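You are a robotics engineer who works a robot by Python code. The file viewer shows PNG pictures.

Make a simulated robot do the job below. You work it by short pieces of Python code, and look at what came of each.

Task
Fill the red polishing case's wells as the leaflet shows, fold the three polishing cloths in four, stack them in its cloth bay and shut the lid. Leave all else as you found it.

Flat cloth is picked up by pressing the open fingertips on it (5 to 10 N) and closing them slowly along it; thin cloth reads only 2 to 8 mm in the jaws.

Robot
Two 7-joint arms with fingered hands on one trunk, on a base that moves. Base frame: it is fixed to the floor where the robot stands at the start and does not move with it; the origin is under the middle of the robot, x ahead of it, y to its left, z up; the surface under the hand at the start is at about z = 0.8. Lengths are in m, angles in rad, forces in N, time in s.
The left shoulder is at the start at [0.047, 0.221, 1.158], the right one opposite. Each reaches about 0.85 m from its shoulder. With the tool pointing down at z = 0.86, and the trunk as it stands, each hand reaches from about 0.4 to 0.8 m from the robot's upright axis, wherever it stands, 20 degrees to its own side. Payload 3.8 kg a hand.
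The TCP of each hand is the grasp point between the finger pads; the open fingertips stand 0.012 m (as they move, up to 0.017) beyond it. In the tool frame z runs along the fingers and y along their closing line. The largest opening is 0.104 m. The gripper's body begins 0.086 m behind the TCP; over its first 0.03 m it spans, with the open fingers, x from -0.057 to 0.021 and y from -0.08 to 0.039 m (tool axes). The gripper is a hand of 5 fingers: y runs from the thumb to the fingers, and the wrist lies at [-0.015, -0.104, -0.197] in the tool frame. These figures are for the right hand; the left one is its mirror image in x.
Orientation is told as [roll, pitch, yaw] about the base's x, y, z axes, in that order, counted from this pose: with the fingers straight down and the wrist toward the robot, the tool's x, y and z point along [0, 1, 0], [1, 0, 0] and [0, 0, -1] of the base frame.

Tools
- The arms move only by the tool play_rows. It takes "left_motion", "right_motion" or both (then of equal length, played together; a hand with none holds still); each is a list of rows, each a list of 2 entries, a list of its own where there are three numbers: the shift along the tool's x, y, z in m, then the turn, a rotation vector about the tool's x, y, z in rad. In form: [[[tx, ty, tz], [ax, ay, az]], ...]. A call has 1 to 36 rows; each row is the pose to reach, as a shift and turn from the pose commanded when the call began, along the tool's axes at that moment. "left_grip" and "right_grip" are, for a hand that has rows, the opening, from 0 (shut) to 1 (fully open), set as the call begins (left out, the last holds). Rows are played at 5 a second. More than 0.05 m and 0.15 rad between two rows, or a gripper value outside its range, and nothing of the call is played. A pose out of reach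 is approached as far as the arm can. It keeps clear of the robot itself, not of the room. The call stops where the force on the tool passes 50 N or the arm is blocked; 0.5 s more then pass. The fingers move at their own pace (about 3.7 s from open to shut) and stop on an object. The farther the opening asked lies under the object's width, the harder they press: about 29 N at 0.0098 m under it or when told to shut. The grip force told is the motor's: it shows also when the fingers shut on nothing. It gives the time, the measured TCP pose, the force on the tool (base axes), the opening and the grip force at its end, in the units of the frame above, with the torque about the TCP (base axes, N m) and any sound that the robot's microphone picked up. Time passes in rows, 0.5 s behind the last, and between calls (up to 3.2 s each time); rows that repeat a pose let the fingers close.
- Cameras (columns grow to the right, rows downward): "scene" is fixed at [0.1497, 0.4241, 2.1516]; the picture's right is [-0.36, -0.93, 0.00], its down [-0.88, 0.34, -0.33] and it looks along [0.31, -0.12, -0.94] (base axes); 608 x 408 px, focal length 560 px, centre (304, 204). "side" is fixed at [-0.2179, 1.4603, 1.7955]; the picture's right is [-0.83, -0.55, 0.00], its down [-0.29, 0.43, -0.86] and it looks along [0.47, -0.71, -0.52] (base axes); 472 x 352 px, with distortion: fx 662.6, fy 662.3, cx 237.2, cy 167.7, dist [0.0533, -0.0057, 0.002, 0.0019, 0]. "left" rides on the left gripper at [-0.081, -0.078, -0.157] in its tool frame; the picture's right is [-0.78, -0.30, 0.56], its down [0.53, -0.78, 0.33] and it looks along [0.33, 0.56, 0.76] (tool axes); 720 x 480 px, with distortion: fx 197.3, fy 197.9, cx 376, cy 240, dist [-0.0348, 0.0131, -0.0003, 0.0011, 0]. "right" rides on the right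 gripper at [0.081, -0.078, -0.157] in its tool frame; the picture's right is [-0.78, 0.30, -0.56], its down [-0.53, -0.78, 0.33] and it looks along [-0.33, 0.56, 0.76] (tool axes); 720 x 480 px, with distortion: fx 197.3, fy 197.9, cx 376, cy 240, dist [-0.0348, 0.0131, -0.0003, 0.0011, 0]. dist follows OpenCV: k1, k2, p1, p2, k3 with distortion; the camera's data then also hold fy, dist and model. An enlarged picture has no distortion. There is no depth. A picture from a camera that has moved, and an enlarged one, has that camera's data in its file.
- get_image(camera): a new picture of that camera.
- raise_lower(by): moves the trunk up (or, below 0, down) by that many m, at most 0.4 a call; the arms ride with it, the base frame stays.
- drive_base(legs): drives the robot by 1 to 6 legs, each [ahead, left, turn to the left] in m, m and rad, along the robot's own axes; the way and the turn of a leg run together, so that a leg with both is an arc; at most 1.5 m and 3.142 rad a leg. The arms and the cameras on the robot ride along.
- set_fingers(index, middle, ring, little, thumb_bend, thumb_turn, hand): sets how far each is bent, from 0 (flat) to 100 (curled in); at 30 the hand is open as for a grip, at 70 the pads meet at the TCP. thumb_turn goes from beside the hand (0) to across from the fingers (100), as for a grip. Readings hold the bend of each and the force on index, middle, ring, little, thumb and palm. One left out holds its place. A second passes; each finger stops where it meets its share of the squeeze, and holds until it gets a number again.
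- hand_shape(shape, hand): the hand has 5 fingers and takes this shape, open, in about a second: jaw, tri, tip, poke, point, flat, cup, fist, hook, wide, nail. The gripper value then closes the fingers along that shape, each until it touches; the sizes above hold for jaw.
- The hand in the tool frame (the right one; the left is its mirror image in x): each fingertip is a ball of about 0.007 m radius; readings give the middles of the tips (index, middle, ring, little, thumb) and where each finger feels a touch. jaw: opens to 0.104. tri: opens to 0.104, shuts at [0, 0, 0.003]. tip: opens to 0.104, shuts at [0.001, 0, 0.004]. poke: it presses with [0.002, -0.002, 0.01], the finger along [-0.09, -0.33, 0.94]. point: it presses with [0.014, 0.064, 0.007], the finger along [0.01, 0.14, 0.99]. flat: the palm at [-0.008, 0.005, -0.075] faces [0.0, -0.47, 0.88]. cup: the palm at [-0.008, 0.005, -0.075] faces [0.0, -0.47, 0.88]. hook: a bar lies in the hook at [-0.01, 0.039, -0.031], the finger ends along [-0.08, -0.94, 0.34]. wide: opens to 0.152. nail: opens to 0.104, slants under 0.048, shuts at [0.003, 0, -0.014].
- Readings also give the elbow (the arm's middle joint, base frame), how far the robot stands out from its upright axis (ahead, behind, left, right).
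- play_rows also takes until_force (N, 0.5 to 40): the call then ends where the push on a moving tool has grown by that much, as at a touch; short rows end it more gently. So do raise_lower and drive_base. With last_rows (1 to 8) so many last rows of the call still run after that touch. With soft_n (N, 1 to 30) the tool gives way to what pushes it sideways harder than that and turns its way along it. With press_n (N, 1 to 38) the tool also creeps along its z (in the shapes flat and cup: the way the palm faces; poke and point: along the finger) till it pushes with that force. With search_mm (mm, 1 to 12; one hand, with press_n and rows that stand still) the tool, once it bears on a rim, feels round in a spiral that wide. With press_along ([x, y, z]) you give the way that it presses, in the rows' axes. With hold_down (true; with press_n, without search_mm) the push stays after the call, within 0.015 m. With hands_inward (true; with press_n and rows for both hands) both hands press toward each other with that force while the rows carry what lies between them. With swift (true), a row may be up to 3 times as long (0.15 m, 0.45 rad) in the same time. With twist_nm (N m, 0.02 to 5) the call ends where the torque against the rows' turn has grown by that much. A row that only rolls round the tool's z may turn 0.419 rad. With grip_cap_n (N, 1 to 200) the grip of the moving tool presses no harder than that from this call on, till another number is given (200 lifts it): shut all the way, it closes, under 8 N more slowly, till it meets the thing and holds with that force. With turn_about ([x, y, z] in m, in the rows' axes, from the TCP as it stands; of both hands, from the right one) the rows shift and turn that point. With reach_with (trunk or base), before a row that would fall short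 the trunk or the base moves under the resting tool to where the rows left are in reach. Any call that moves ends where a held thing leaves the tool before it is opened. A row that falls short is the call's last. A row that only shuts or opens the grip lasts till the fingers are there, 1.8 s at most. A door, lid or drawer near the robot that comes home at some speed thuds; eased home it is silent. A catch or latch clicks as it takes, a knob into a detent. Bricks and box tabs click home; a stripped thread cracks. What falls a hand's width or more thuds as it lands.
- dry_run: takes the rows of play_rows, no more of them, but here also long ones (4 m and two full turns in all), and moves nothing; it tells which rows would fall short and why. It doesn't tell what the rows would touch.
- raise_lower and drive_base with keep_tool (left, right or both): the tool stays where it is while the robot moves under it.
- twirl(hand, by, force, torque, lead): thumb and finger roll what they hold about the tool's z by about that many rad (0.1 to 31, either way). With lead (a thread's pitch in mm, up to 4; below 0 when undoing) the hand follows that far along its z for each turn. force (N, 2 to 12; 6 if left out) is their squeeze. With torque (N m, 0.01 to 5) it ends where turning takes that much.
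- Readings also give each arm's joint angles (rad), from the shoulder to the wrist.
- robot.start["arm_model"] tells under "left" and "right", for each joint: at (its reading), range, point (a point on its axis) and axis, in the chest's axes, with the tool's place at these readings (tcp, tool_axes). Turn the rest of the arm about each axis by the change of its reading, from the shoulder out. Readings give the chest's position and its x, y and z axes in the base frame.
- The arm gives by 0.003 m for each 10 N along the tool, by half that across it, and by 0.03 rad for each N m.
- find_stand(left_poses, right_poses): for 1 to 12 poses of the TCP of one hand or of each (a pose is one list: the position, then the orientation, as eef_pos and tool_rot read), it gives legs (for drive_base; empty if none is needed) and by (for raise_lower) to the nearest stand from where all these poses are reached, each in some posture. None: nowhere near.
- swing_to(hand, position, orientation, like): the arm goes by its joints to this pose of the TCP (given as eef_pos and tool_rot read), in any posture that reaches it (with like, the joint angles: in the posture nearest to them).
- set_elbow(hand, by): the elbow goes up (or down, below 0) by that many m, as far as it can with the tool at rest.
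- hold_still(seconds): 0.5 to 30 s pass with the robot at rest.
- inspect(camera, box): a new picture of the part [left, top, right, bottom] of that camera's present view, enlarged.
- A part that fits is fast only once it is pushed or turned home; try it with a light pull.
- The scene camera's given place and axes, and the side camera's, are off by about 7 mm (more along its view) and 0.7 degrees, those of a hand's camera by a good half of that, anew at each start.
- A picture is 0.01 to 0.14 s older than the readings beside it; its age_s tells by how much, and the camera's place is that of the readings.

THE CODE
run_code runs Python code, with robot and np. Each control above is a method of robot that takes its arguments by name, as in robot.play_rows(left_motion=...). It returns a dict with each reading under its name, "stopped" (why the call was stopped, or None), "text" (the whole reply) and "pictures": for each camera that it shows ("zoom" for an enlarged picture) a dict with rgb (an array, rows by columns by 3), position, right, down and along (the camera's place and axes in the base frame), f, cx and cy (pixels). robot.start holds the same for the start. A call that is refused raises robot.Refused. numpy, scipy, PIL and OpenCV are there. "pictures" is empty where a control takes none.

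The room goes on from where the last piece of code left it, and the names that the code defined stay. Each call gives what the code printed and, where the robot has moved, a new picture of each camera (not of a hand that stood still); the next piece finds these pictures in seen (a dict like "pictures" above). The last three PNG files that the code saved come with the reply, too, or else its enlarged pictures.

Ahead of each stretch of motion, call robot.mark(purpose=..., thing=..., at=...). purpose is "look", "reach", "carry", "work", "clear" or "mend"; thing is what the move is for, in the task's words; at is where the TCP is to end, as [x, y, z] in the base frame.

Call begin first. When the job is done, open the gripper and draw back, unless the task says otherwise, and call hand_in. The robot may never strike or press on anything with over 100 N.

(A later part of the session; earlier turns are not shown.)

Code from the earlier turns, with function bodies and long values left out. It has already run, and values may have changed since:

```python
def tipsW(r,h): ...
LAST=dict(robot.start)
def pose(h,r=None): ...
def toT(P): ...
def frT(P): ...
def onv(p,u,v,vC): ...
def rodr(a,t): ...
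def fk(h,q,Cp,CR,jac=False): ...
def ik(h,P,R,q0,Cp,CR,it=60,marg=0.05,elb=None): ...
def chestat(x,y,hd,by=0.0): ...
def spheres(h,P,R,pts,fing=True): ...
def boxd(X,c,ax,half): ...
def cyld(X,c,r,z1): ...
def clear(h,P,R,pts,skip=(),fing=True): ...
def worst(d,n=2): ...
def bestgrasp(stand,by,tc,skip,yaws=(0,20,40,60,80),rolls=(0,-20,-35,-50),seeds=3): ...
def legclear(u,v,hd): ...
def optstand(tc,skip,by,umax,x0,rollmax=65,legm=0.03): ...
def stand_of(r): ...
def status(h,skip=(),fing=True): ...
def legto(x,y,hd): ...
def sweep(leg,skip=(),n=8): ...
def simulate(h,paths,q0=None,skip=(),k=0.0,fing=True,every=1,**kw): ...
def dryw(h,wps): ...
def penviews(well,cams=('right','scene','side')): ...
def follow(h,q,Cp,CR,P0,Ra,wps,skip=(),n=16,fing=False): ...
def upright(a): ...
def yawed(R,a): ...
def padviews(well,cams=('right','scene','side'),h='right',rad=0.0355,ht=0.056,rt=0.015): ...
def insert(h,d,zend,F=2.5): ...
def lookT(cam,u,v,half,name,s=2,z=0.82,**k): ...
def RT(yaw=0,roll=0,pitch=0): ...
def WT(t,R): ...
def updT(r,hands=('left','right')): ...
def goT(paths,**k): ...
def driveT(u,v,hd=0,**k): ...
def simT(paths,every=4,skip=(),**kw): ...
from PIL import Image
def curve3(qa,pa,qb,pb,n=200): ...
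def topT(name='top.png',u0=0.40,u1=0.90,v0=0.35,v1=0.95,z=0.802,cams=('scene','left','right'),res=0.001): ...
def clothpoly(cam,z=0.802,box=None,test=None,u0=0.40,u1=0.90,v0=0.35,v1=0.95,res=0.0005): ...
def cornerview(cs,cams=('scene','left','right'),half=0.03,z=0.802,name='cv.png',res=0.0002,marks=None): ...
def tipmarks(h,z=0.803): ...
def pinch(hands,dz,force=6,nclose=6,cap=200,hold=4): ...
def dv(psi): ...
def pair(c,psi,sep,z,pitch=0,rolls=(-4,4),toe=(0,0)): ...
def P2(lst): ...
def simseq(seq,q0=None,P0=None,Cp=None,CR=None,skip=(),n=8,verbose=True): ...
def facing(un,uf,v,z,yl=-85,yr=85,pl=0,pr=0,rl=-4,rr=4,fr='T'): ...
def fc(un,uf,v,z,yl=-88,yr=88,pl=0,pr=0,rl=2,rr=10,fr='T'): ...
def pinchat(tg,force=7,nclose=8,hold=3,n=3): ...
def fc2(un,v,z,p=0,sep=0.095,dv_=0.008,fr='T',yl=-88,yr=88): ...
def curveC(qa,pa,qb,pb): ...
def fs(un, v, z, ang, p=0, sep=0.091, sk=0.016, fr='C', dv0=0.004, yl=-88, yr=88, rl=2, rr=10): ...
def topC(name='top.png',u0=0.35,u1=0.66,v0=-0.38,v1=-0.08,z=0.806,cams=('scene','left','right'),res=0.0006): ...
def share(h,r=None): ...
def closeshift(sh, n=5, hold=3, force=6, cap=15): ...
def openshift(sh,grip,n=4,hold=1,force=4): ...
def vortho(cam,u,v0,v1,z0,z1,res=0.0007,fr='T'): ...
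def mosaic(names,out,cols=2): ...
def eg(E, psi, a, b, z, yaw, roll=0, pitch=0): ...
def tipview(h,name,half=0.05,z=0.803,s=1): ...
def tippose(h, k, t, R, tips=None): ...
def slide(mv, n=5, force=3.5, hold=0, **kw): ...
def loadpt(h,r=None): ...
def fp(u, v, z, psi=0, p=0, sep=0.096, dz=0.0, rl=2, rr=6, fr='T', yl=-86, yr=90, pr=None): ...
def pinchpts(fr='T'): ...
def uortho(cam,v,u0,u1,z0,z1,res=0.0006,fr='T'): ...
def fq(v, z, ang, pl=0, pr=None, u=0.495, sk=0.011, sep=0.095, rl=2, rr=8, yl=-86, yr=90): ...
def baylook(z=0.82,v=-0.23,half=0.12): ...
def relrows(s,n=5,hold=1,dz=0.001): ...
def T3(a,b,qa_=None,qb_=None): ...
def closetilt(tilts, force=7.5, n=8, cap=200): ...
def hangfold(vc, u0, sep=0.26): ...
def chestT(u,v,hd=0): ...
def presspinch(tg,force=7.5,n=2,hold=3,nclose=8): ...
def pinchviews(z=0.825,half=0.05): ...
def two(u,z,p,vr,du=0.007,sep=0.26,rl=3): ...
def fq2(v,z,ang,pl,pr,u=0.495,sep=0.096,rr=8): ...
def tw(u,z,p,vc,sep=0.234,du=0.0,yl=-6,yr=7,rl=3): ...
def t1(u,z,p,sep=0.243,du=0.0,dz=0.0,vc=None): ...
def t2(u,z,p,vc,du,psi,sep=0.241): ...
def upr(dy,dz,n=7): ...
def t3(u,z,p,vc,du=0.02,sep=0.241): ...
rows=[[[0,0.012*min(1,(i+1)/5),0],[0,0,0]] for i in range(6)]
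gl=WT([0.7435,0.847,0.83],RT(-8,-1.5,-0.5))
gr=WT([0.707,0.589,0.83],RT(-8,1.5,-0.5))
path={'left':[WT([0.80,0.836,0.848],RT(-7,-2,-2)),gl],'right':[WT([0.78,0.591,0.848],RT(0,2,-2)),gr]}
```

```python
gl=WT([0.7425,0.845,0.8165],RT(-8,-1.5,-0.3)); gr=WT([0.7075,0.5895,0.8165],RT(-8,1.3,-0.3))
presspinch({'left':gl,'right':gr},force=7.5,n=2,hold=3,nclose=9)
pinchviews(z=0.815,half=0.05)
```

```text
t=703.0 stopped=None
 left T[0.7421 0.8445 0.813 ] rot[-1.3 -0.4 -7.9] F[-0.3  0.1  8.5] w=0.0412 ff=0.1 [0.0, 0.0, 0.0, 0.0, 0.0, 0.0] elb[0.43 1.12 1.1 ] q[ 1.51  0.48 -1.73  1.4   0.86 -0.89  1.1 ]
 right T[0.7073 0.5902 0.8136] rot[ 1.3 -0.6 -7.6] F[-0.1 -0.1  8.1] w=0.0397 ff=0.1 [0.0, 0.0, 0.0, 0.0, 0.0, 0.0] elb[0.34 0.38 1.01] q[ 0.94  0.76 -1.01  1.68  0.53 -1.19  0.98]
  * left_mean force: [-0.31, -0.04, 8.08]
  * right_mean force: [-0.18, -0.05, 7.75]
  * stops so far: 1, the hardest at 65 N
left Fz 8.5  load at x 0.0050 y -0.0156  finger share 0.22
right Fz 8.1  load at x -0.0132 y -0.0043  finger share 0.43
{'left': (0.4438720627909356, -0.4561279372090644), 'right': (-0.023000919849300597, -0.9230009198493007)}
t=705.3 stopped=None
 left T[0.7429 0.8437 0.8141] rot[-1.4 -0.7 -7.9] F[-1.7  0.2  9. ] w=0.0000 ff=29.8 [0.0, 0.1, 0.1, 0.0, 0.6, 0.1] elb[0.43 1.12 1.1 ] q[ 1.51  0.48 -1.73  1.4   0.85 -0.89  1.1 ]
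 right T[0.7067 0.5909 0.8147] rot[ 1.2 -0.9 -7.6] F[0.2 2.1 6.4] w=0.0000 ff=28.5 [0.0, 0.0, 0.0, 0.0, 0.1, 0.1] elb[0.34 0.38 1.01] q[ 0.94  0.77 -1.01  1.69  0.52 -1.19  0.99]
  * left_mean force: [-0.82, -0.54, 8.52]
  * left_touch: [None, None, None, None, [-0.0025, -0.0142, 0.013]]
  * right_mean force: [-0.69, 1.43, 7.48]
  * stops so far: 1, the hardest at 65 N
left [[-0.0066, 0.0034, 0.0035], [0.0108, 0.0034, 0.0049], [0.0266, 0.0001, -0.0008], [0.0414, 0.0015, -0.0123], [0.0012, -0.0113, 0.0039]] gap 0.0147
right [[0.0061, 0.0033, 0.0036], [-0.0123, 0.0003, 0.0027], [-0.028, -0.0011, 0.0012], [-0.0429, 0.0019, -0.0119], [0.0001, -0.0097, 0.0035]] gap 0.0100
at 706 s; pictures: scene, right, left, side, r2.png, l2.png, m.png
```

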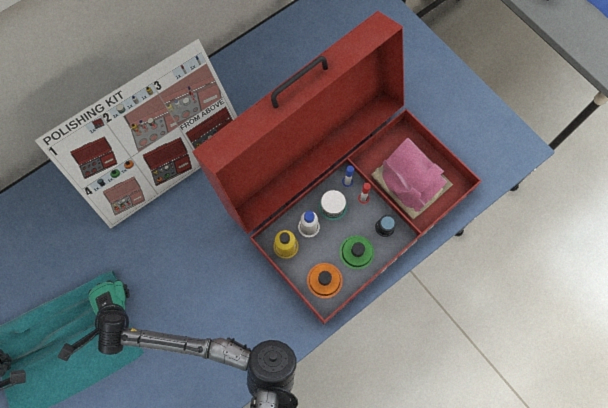

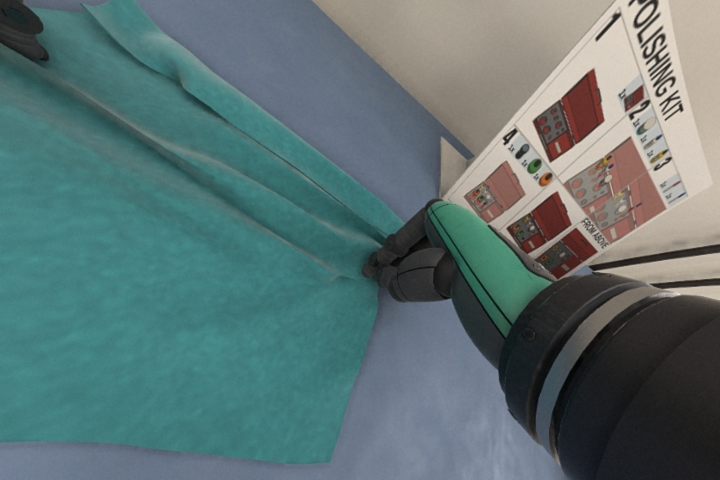

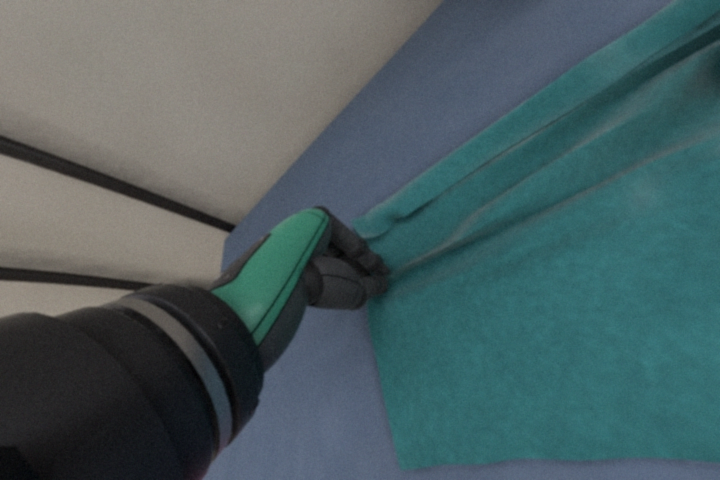

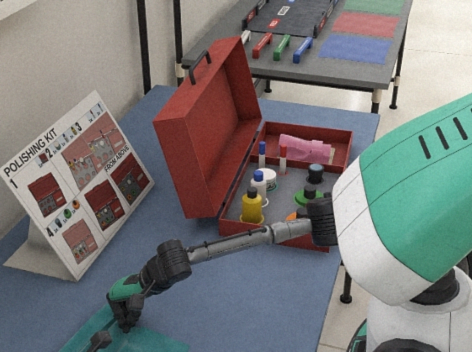

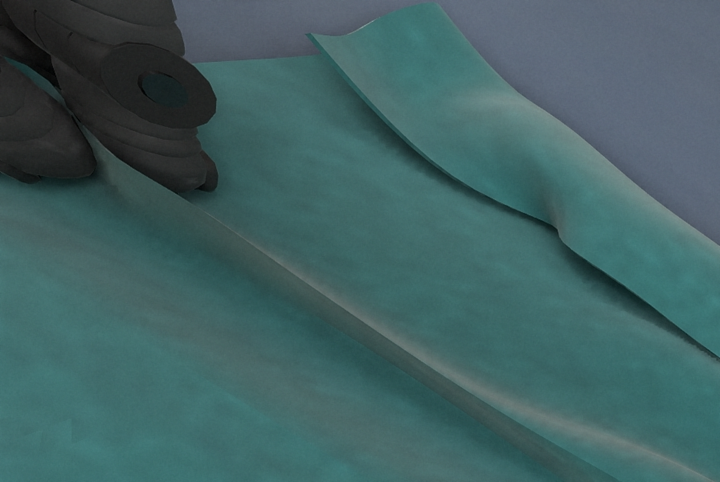

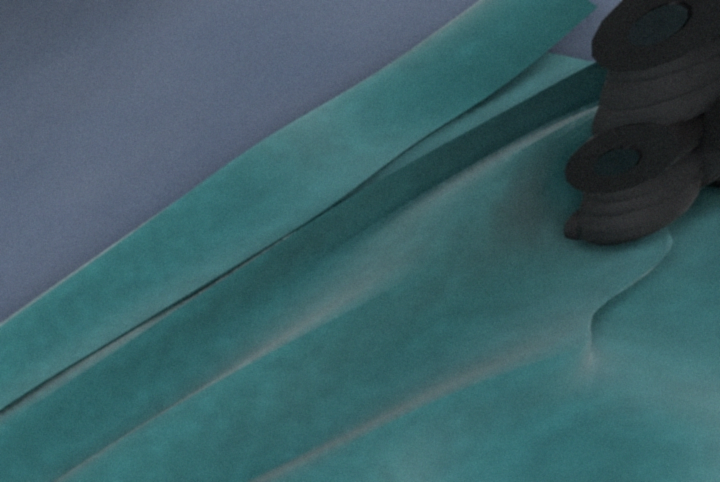

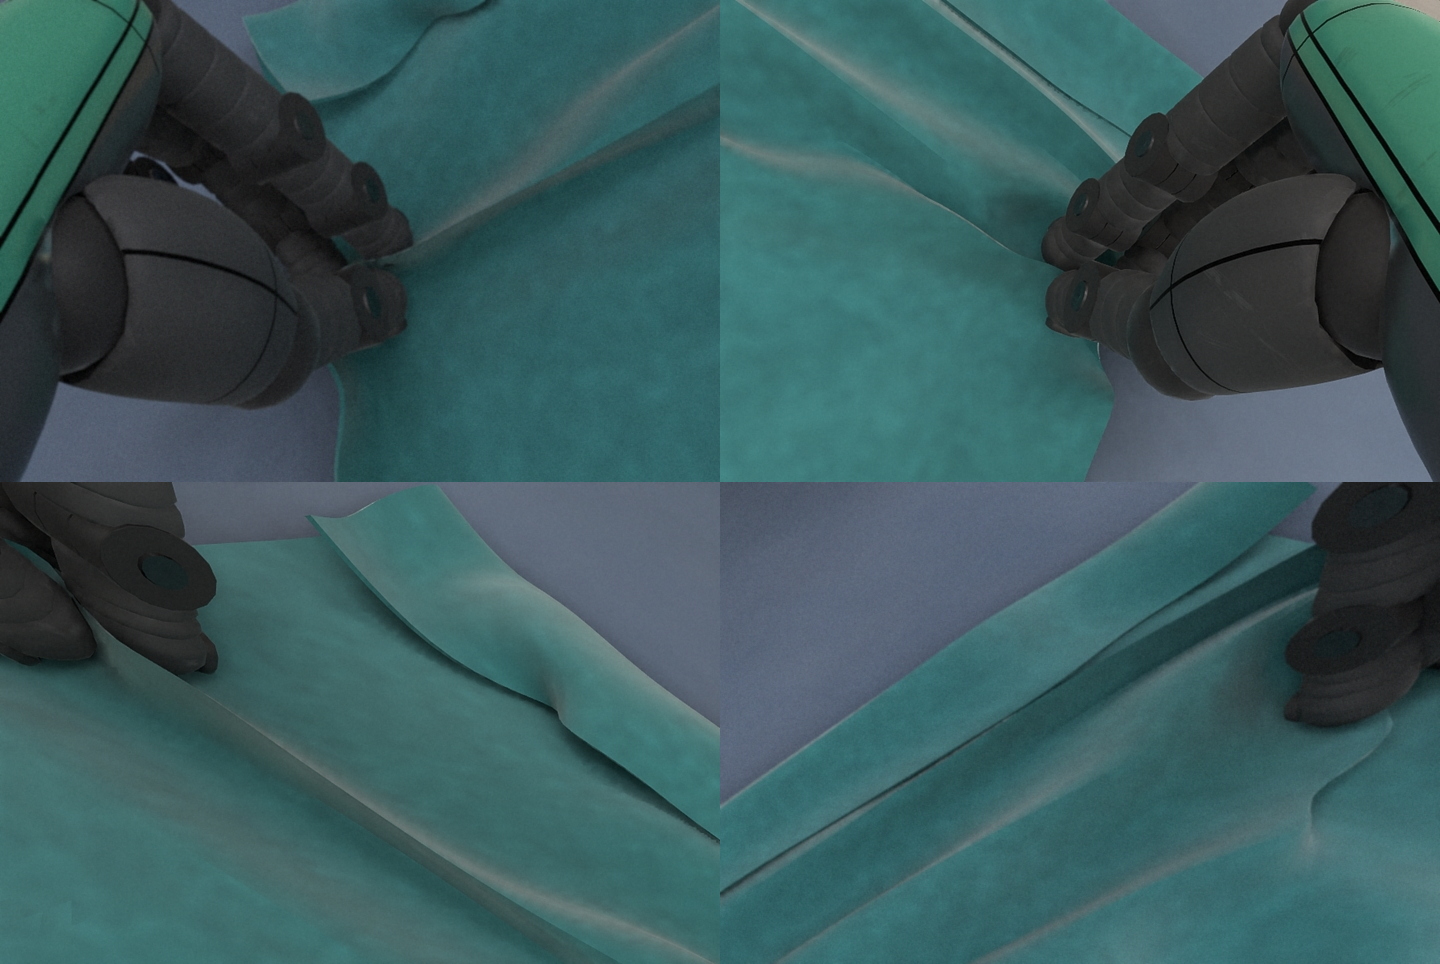

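```python
robot.mark(purpose='work',thing='teal polishing cloth (first fold, lifted by its middle line)',at=[float(x) for x in frT([0.71,0.535,0.82])])
pl_,pr_=pose('left'),pose('right')
goT({'left':[(pl_[0]+frT([0,-0.001,0.04]),pl_[1])],'right':[(pr_[0]+frT([0,0.001,0.04]),pr_[1])]},step=0.008,until_force=20)
for h in ('left','right'): print(h,LAST[h+'_fingertips'])
pinchviews(z=0.84,half=0.06)
```

```text
t=709.5 stopped=None
 left T[0.7424 0.8438 0.8487] rot[-1.2 -0.4 -8. ] F[-0.2 -0.   0.2] w=0.0000 ff=28.8 [0.1, 0.0, 0.0, 0.0, 0.0, 0.0] elb[0.43 1.12 1.11] q[ 1.55  0.51 -1.69  1.46  0.9  -0.96  1.07]
 right T[0.708  0.5909 0.8496] rot[ 1.1 -0.9 -8. ] F[-0.4  0.4  0.1] w=0.0000 ff=3.2 [0.1, 0.0, 0.0, 0.0, 0.0, 0.0] elb[0.35 0.38 1.02] q[ 0.98  0.78 -0.97  1.74  0.57 -1.27  0.97]
  * stops so far: 1, the hardest at 65 N
left [[-0.0063, 0.0055, 0.0049], [0.0133, 0.0019, 0.0025], [0.0266, 0.0001, -0.0008], [0.0427, 0.0009, -0.0128], [0.0008, -0.006, 0.0032]]
right [[0.0103, 0.0011, 0.0037], [-0.0106, -0.0103, -0.0021], [-0.0282, 0.0029, 0.001], [-0.0426, 0.0061, -0.0121], [-0.0005, 0.0026, -0.0041]]
at 711 s; pictures: scene, right, left, side, r2.png, l2.png, m.png
```

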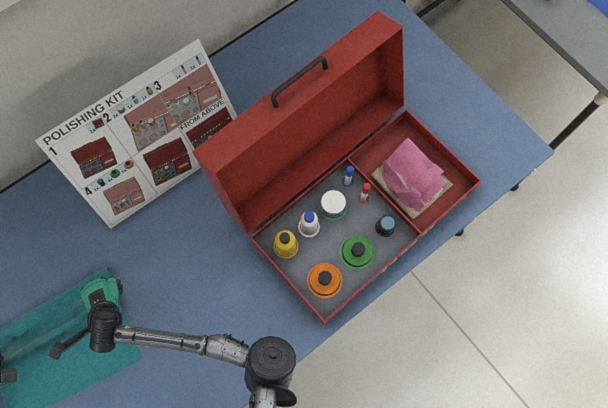

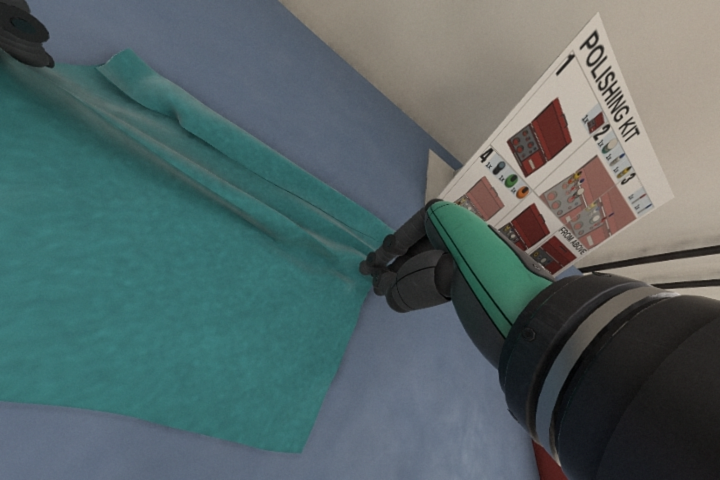

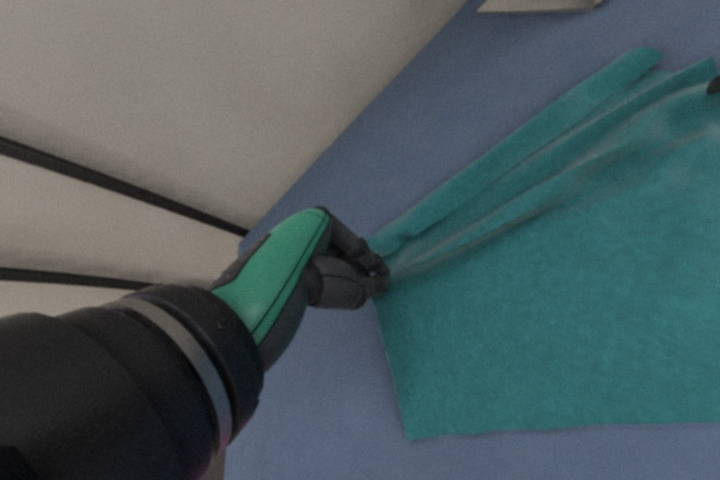

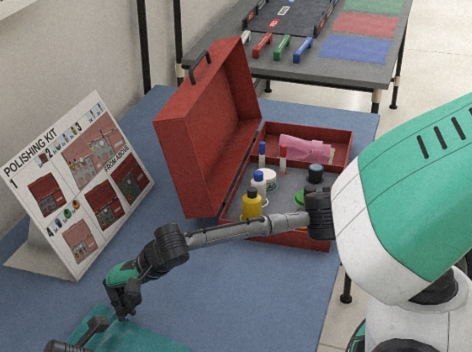

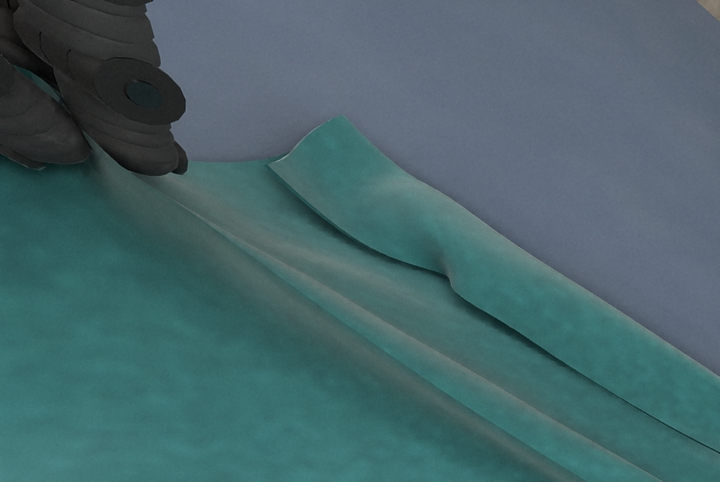

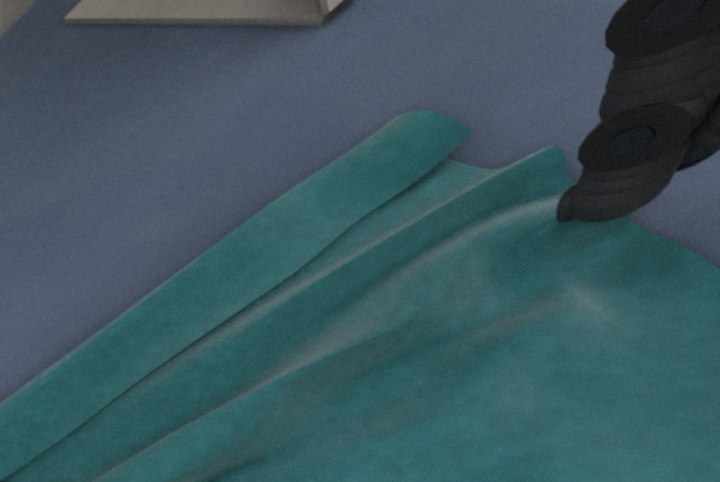

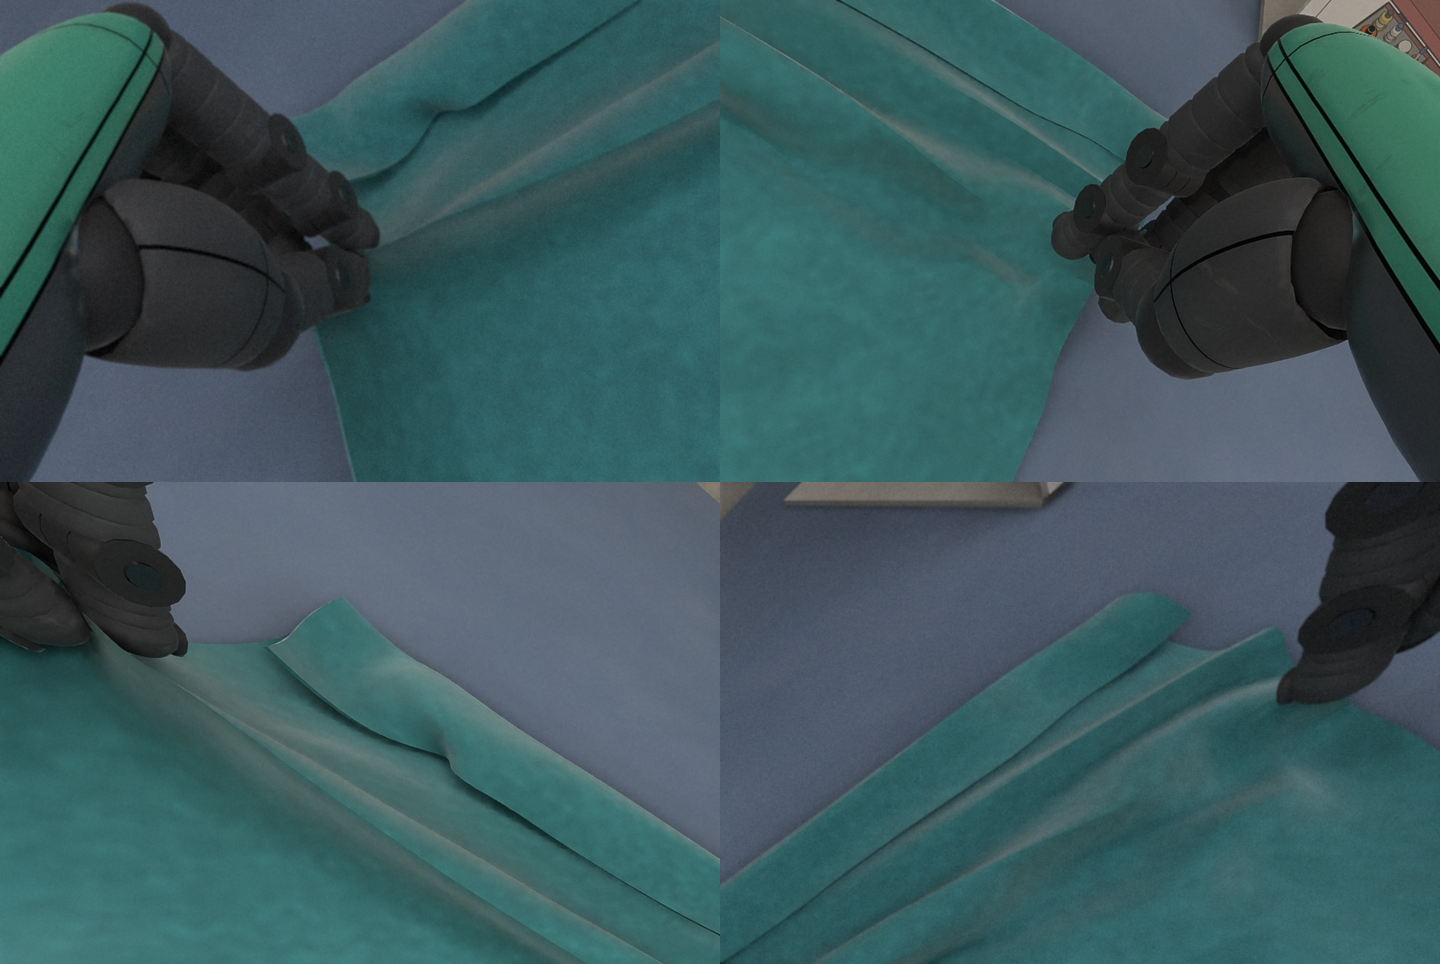

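```python
topT('top.png',0.54,0.86,0.51,0.72,z=0.805,res=0.0004)
lookT('side',0.72,0.58,0.08,'s.png',s=1.36,z=0.81)
qa=lookT('left',0.73,0.58,0.07,'l.png',s=1,z=0.81); qb=lookT('right',0.73,0.58,0.07,'r.png',s=1,z=0.81)
mosaic(['l.png','r.png','s.png'],'m.png')
Image.open('top.png').save('top2.png')
```

```text
at 716 s; pictures: r.png, m.png, top2.png
```

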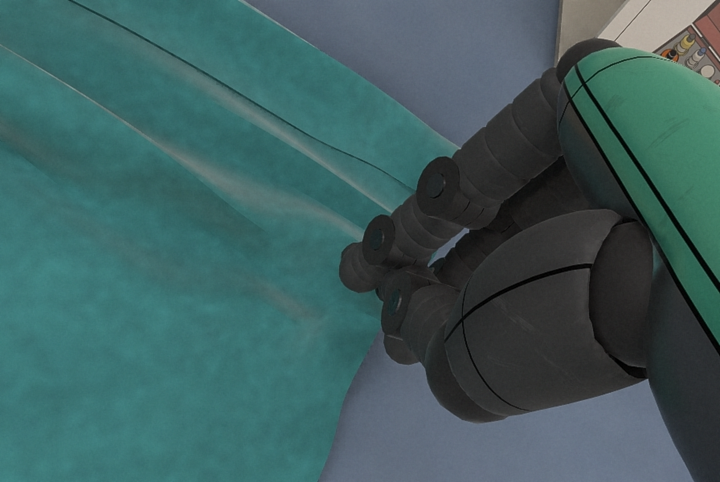

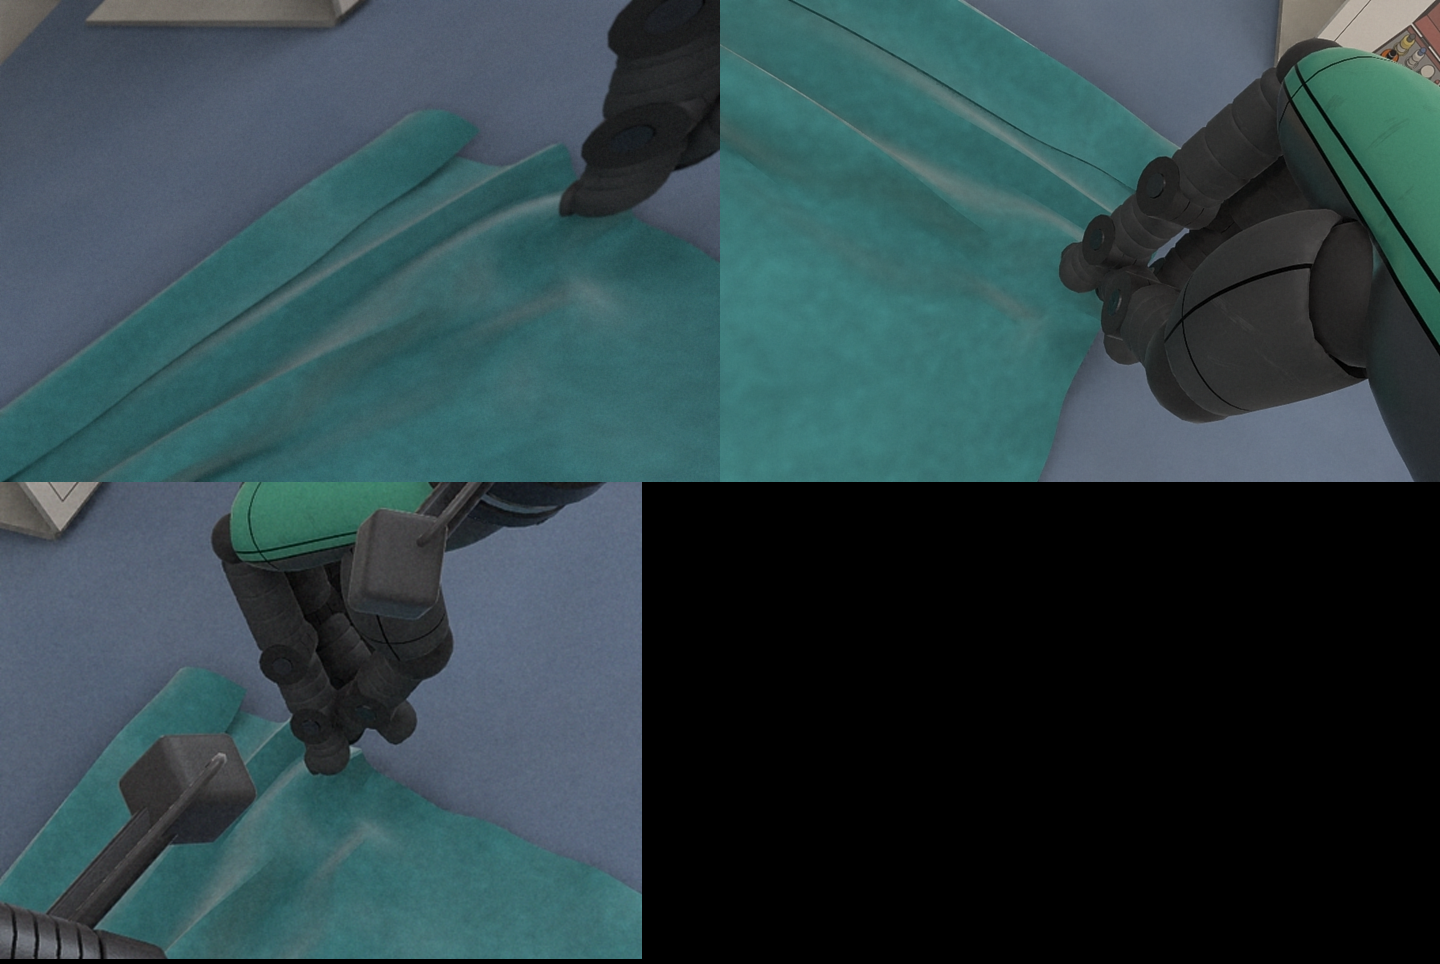

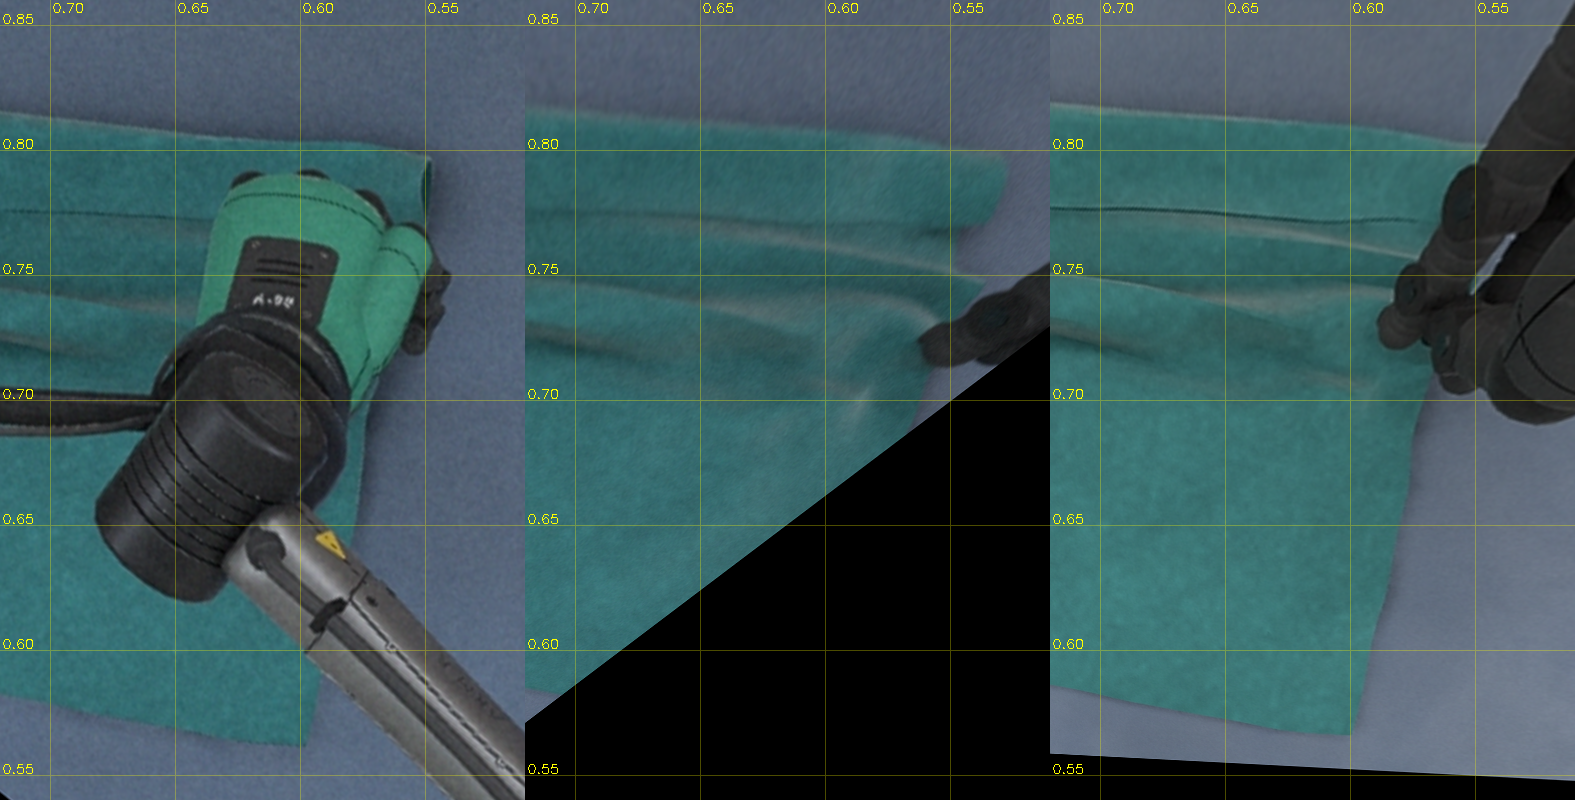

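```python
robot.mark(purpose='mend',thing='teal polishing cloth (pinch its middle line again)',at=[float(x) for x in frT([0.713,0.593,0.814])])
goT({'right':[WT([0.7125,0.593,0.826],RT(-10,1.0,-0.5))]},n=7,right_grip=0.40)
tipview('right','r.png',half=0.05,z=0.802)
print(np.round(toT(tipsW(LAST,'right')),4)[[0,1,4]])
```

```text
t=718.2 stopped=None
 right T[0.7122 0.5935 0.826 ] rot[ 1.2 -0.8 -9.6] F[-0.2  0.5  0.2] w=0.0344 ff=0.1 [0.0, 0.0, 0.0, 0.0, 0.0, 0.0] elb[0.35 0.39 1.01] q[ 0.95  0.74 -0.99  1.68  0.52 -1.24  1.  ]
  * stops so far: 1, the hardest at 65 N
[[0.7406 0.5951 0.8213]
 [0.7353 0.5724 0.8174]
 [0.6832 0.5973 0.8235]]
at 718 s; pictures: scene, right, side, r.png
```

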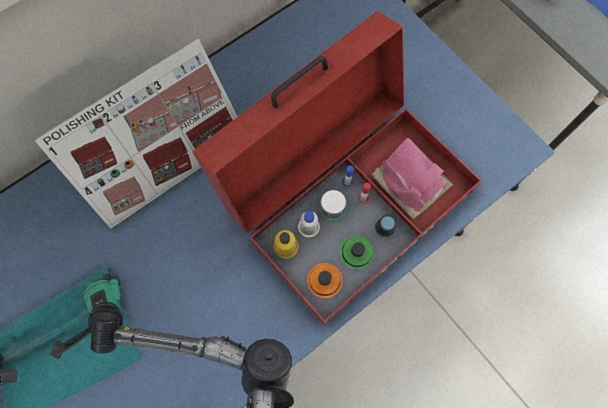

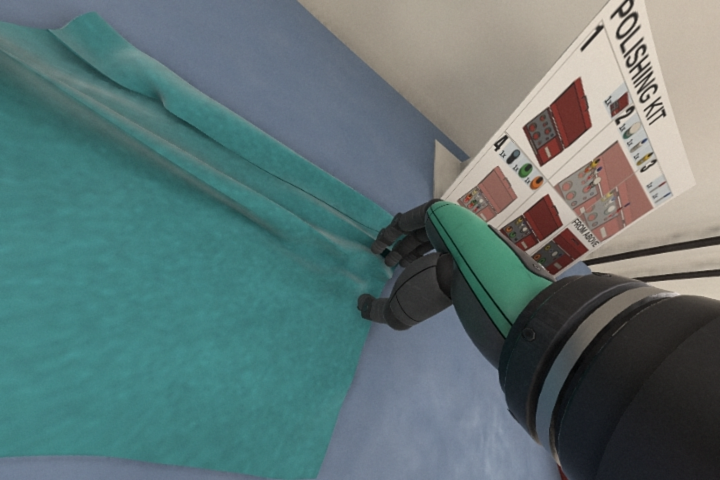

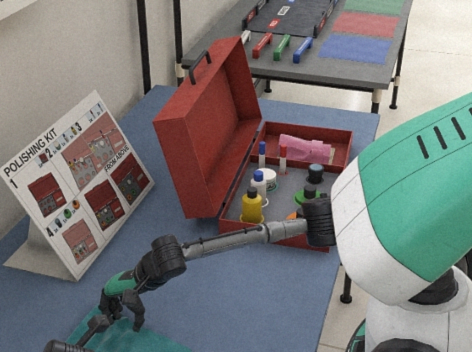

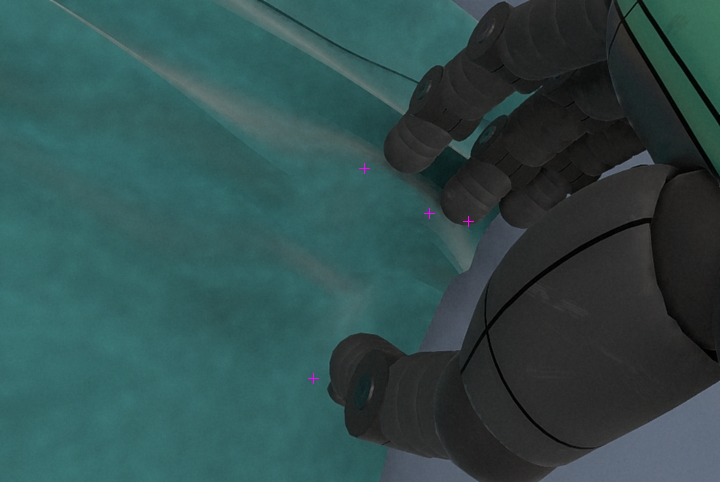

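```python
gr=WT([0.7145,0.595,0.8165],RT(-10,0.8,-0.2))
presspinch({'right':gr},force=8,n=3,hold=3,nclose=9)
lookT('right',0.714,0.595,0.05,'r.png',s=1,z=0.812); lookT('side',0.714,0.595,0.06,'s.png',s=1.36,z=0.812); lookT('left',0.714,0.595,0.06,'l.png',s=1,z=0.812)
mosaic(['r.png','s.png','l.png'],'m.png')
```

```text
t=722.8 stopped=None
 right T[0.7146 0.5946 0.8135] rot[  0.6   0.1 -10.1] F[-1.1 -0.5  8.1] w=0.0426 ff=0.1 [0.1, 0.1, 0.0, 0.0, 0.0, 0.0] elb[0.35 0.39 1.01] q[ 0.95  0.71 -1.    1.64  0.51 -1.24  1.  ]
  * left_mean force: [-0.12, -0.13, 0.37]
  * right_mean force: [-0.9, -0.81, 10.0]
  * stops so far: 1, the hardest at 65 N
right Fz 8.1  load at x -0.0151 y -0.0115  finger share 0.31
{'right': (0.24436896934291227, -0.6556310306570877)}
t=725.2 stopped=None
 right T[0.7145 0.5959 0.8151] rot[  0.7  -0.5 -10.4] F[-2.1  1.   8.6] w=0.0000 ff=29.2 [0.0, 0.1, 0.1, 0.1, 0.1, 0.1] elb[0.35 0.39 1.01] q[ 0.94  0.71 -1.    1.65  0.49 -1.24  1.01]
  * left_mean force: [-0.1, -0.09, 0.36]
  * right_mean force: [-0.99, 0.55, 8.56]
  * stops so far: 1, the hardest at 65 N
right [[0.006, 0.0037, 0.0047], [-0.0113, 0.0058, 0.0041], [-0.0277, 0.0003, -0.0007], [-0.0417, 0.0005, -0.0117], [-0.0018, -0.0094, 0.0044]] gap 0.0131
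at 726 s; pictures: scene, right, side, s.png, l.png, m.png
```

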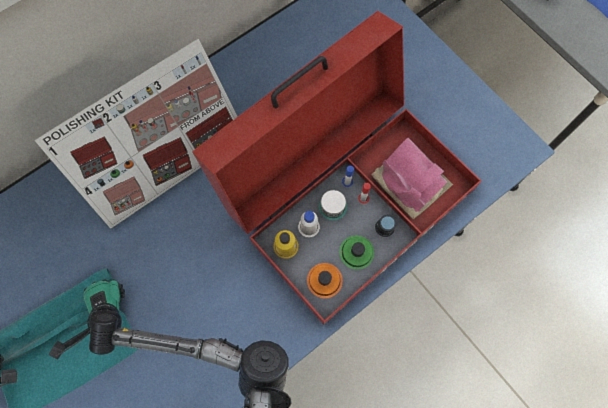

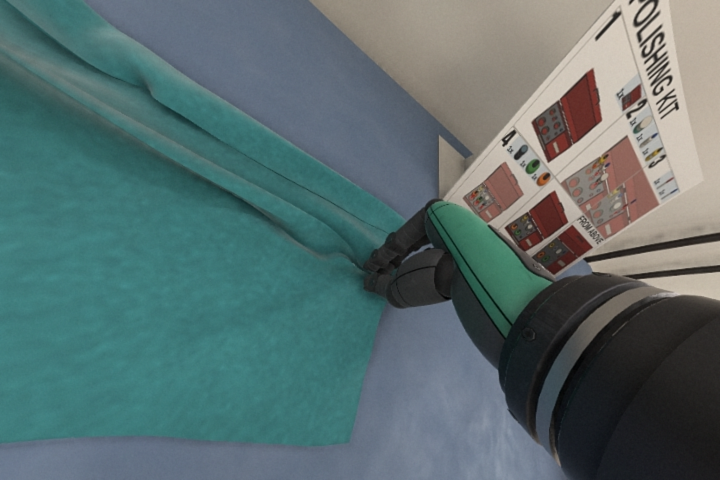

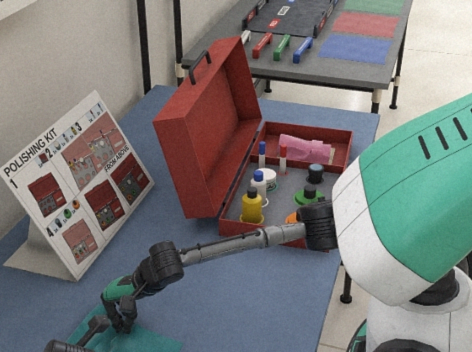

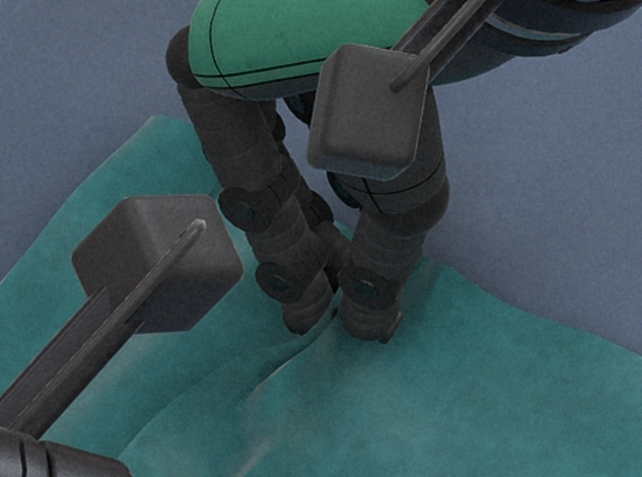

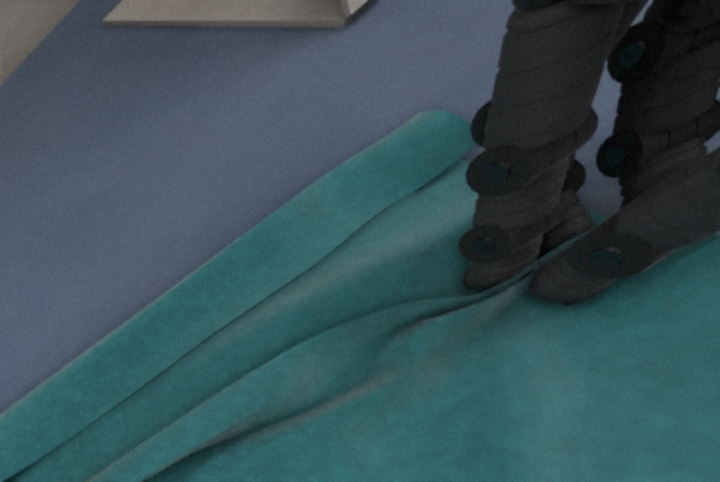

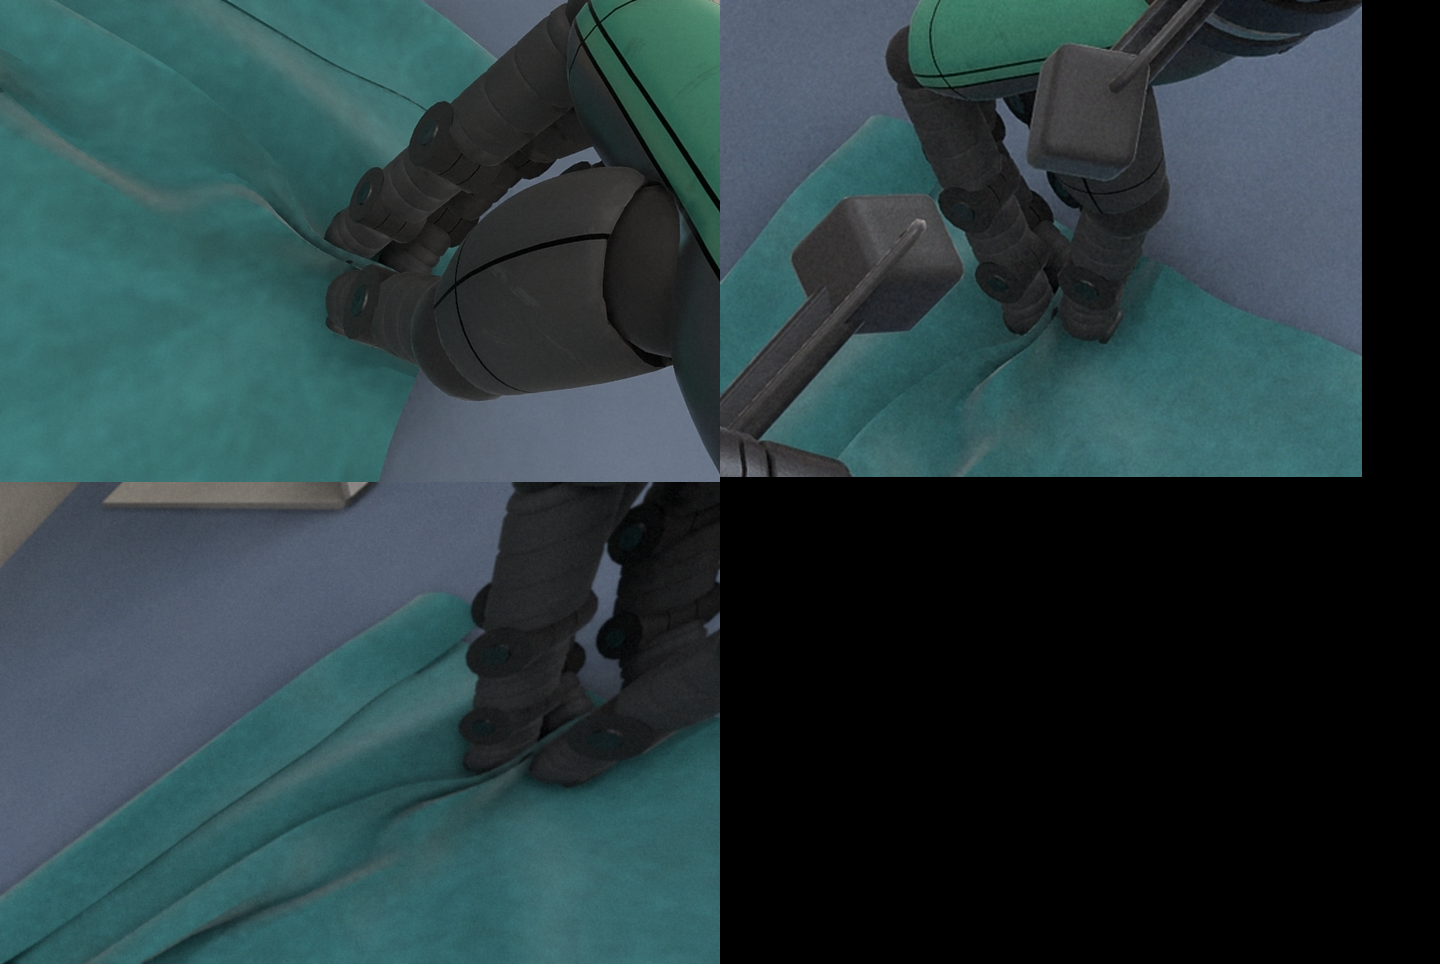

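```python
robot.mark(purpose='work',thing='teal polishing cloth (first fold, lifted by its middle line)',at=[float(x) for x in frT([0.71,0.535,0.82])])
pr_=pose('right')
goT({'right':[(pr_[0]+frT([0,0.0,0.036]),pr_[1])]},step=0.008,until_force=20)
print(LAST['right_fingertips'])
lookT('right',0.714,0.595,0.06,'r.png',s=1,z=0.84); lookT('side',0.714,0.595,0.07,'s.png',s=1.36,z=0.83); lookT('left',0.714,0.595,0.07,'l.png',s=1,z=0.83)
mosaic(['r.png','s.png','l.png'],'m.png')
```

```text
t=728.4 stopped=None
 right T[0.7148 0.5951 0.8459] rot[  0.6  -0.4 -10.4] F[-0.4  0.5  0.1] w=0.0000 ff=29.1 [0.0, 0.0, 0.0, 0.0, 0.1, 0.0] elb[0.35 0.39 1.02] q[ 0.98  0.73 -0.96  1.69  0.53 -1.31  0.99]
  * stops so far: 1, the hardest at 65 N
[[0.006, 0.0037, 0.0047], [-0.0126, 0.0062, 0.0048], [-0.0277, 0.0003, -0.0007], [-0.0417, 0.0005, -0.0117], [-0.0018, -0.0094, 0.0044]]
at 729 s; pictures: scene, right, side, s.png, l.png, m.png
```

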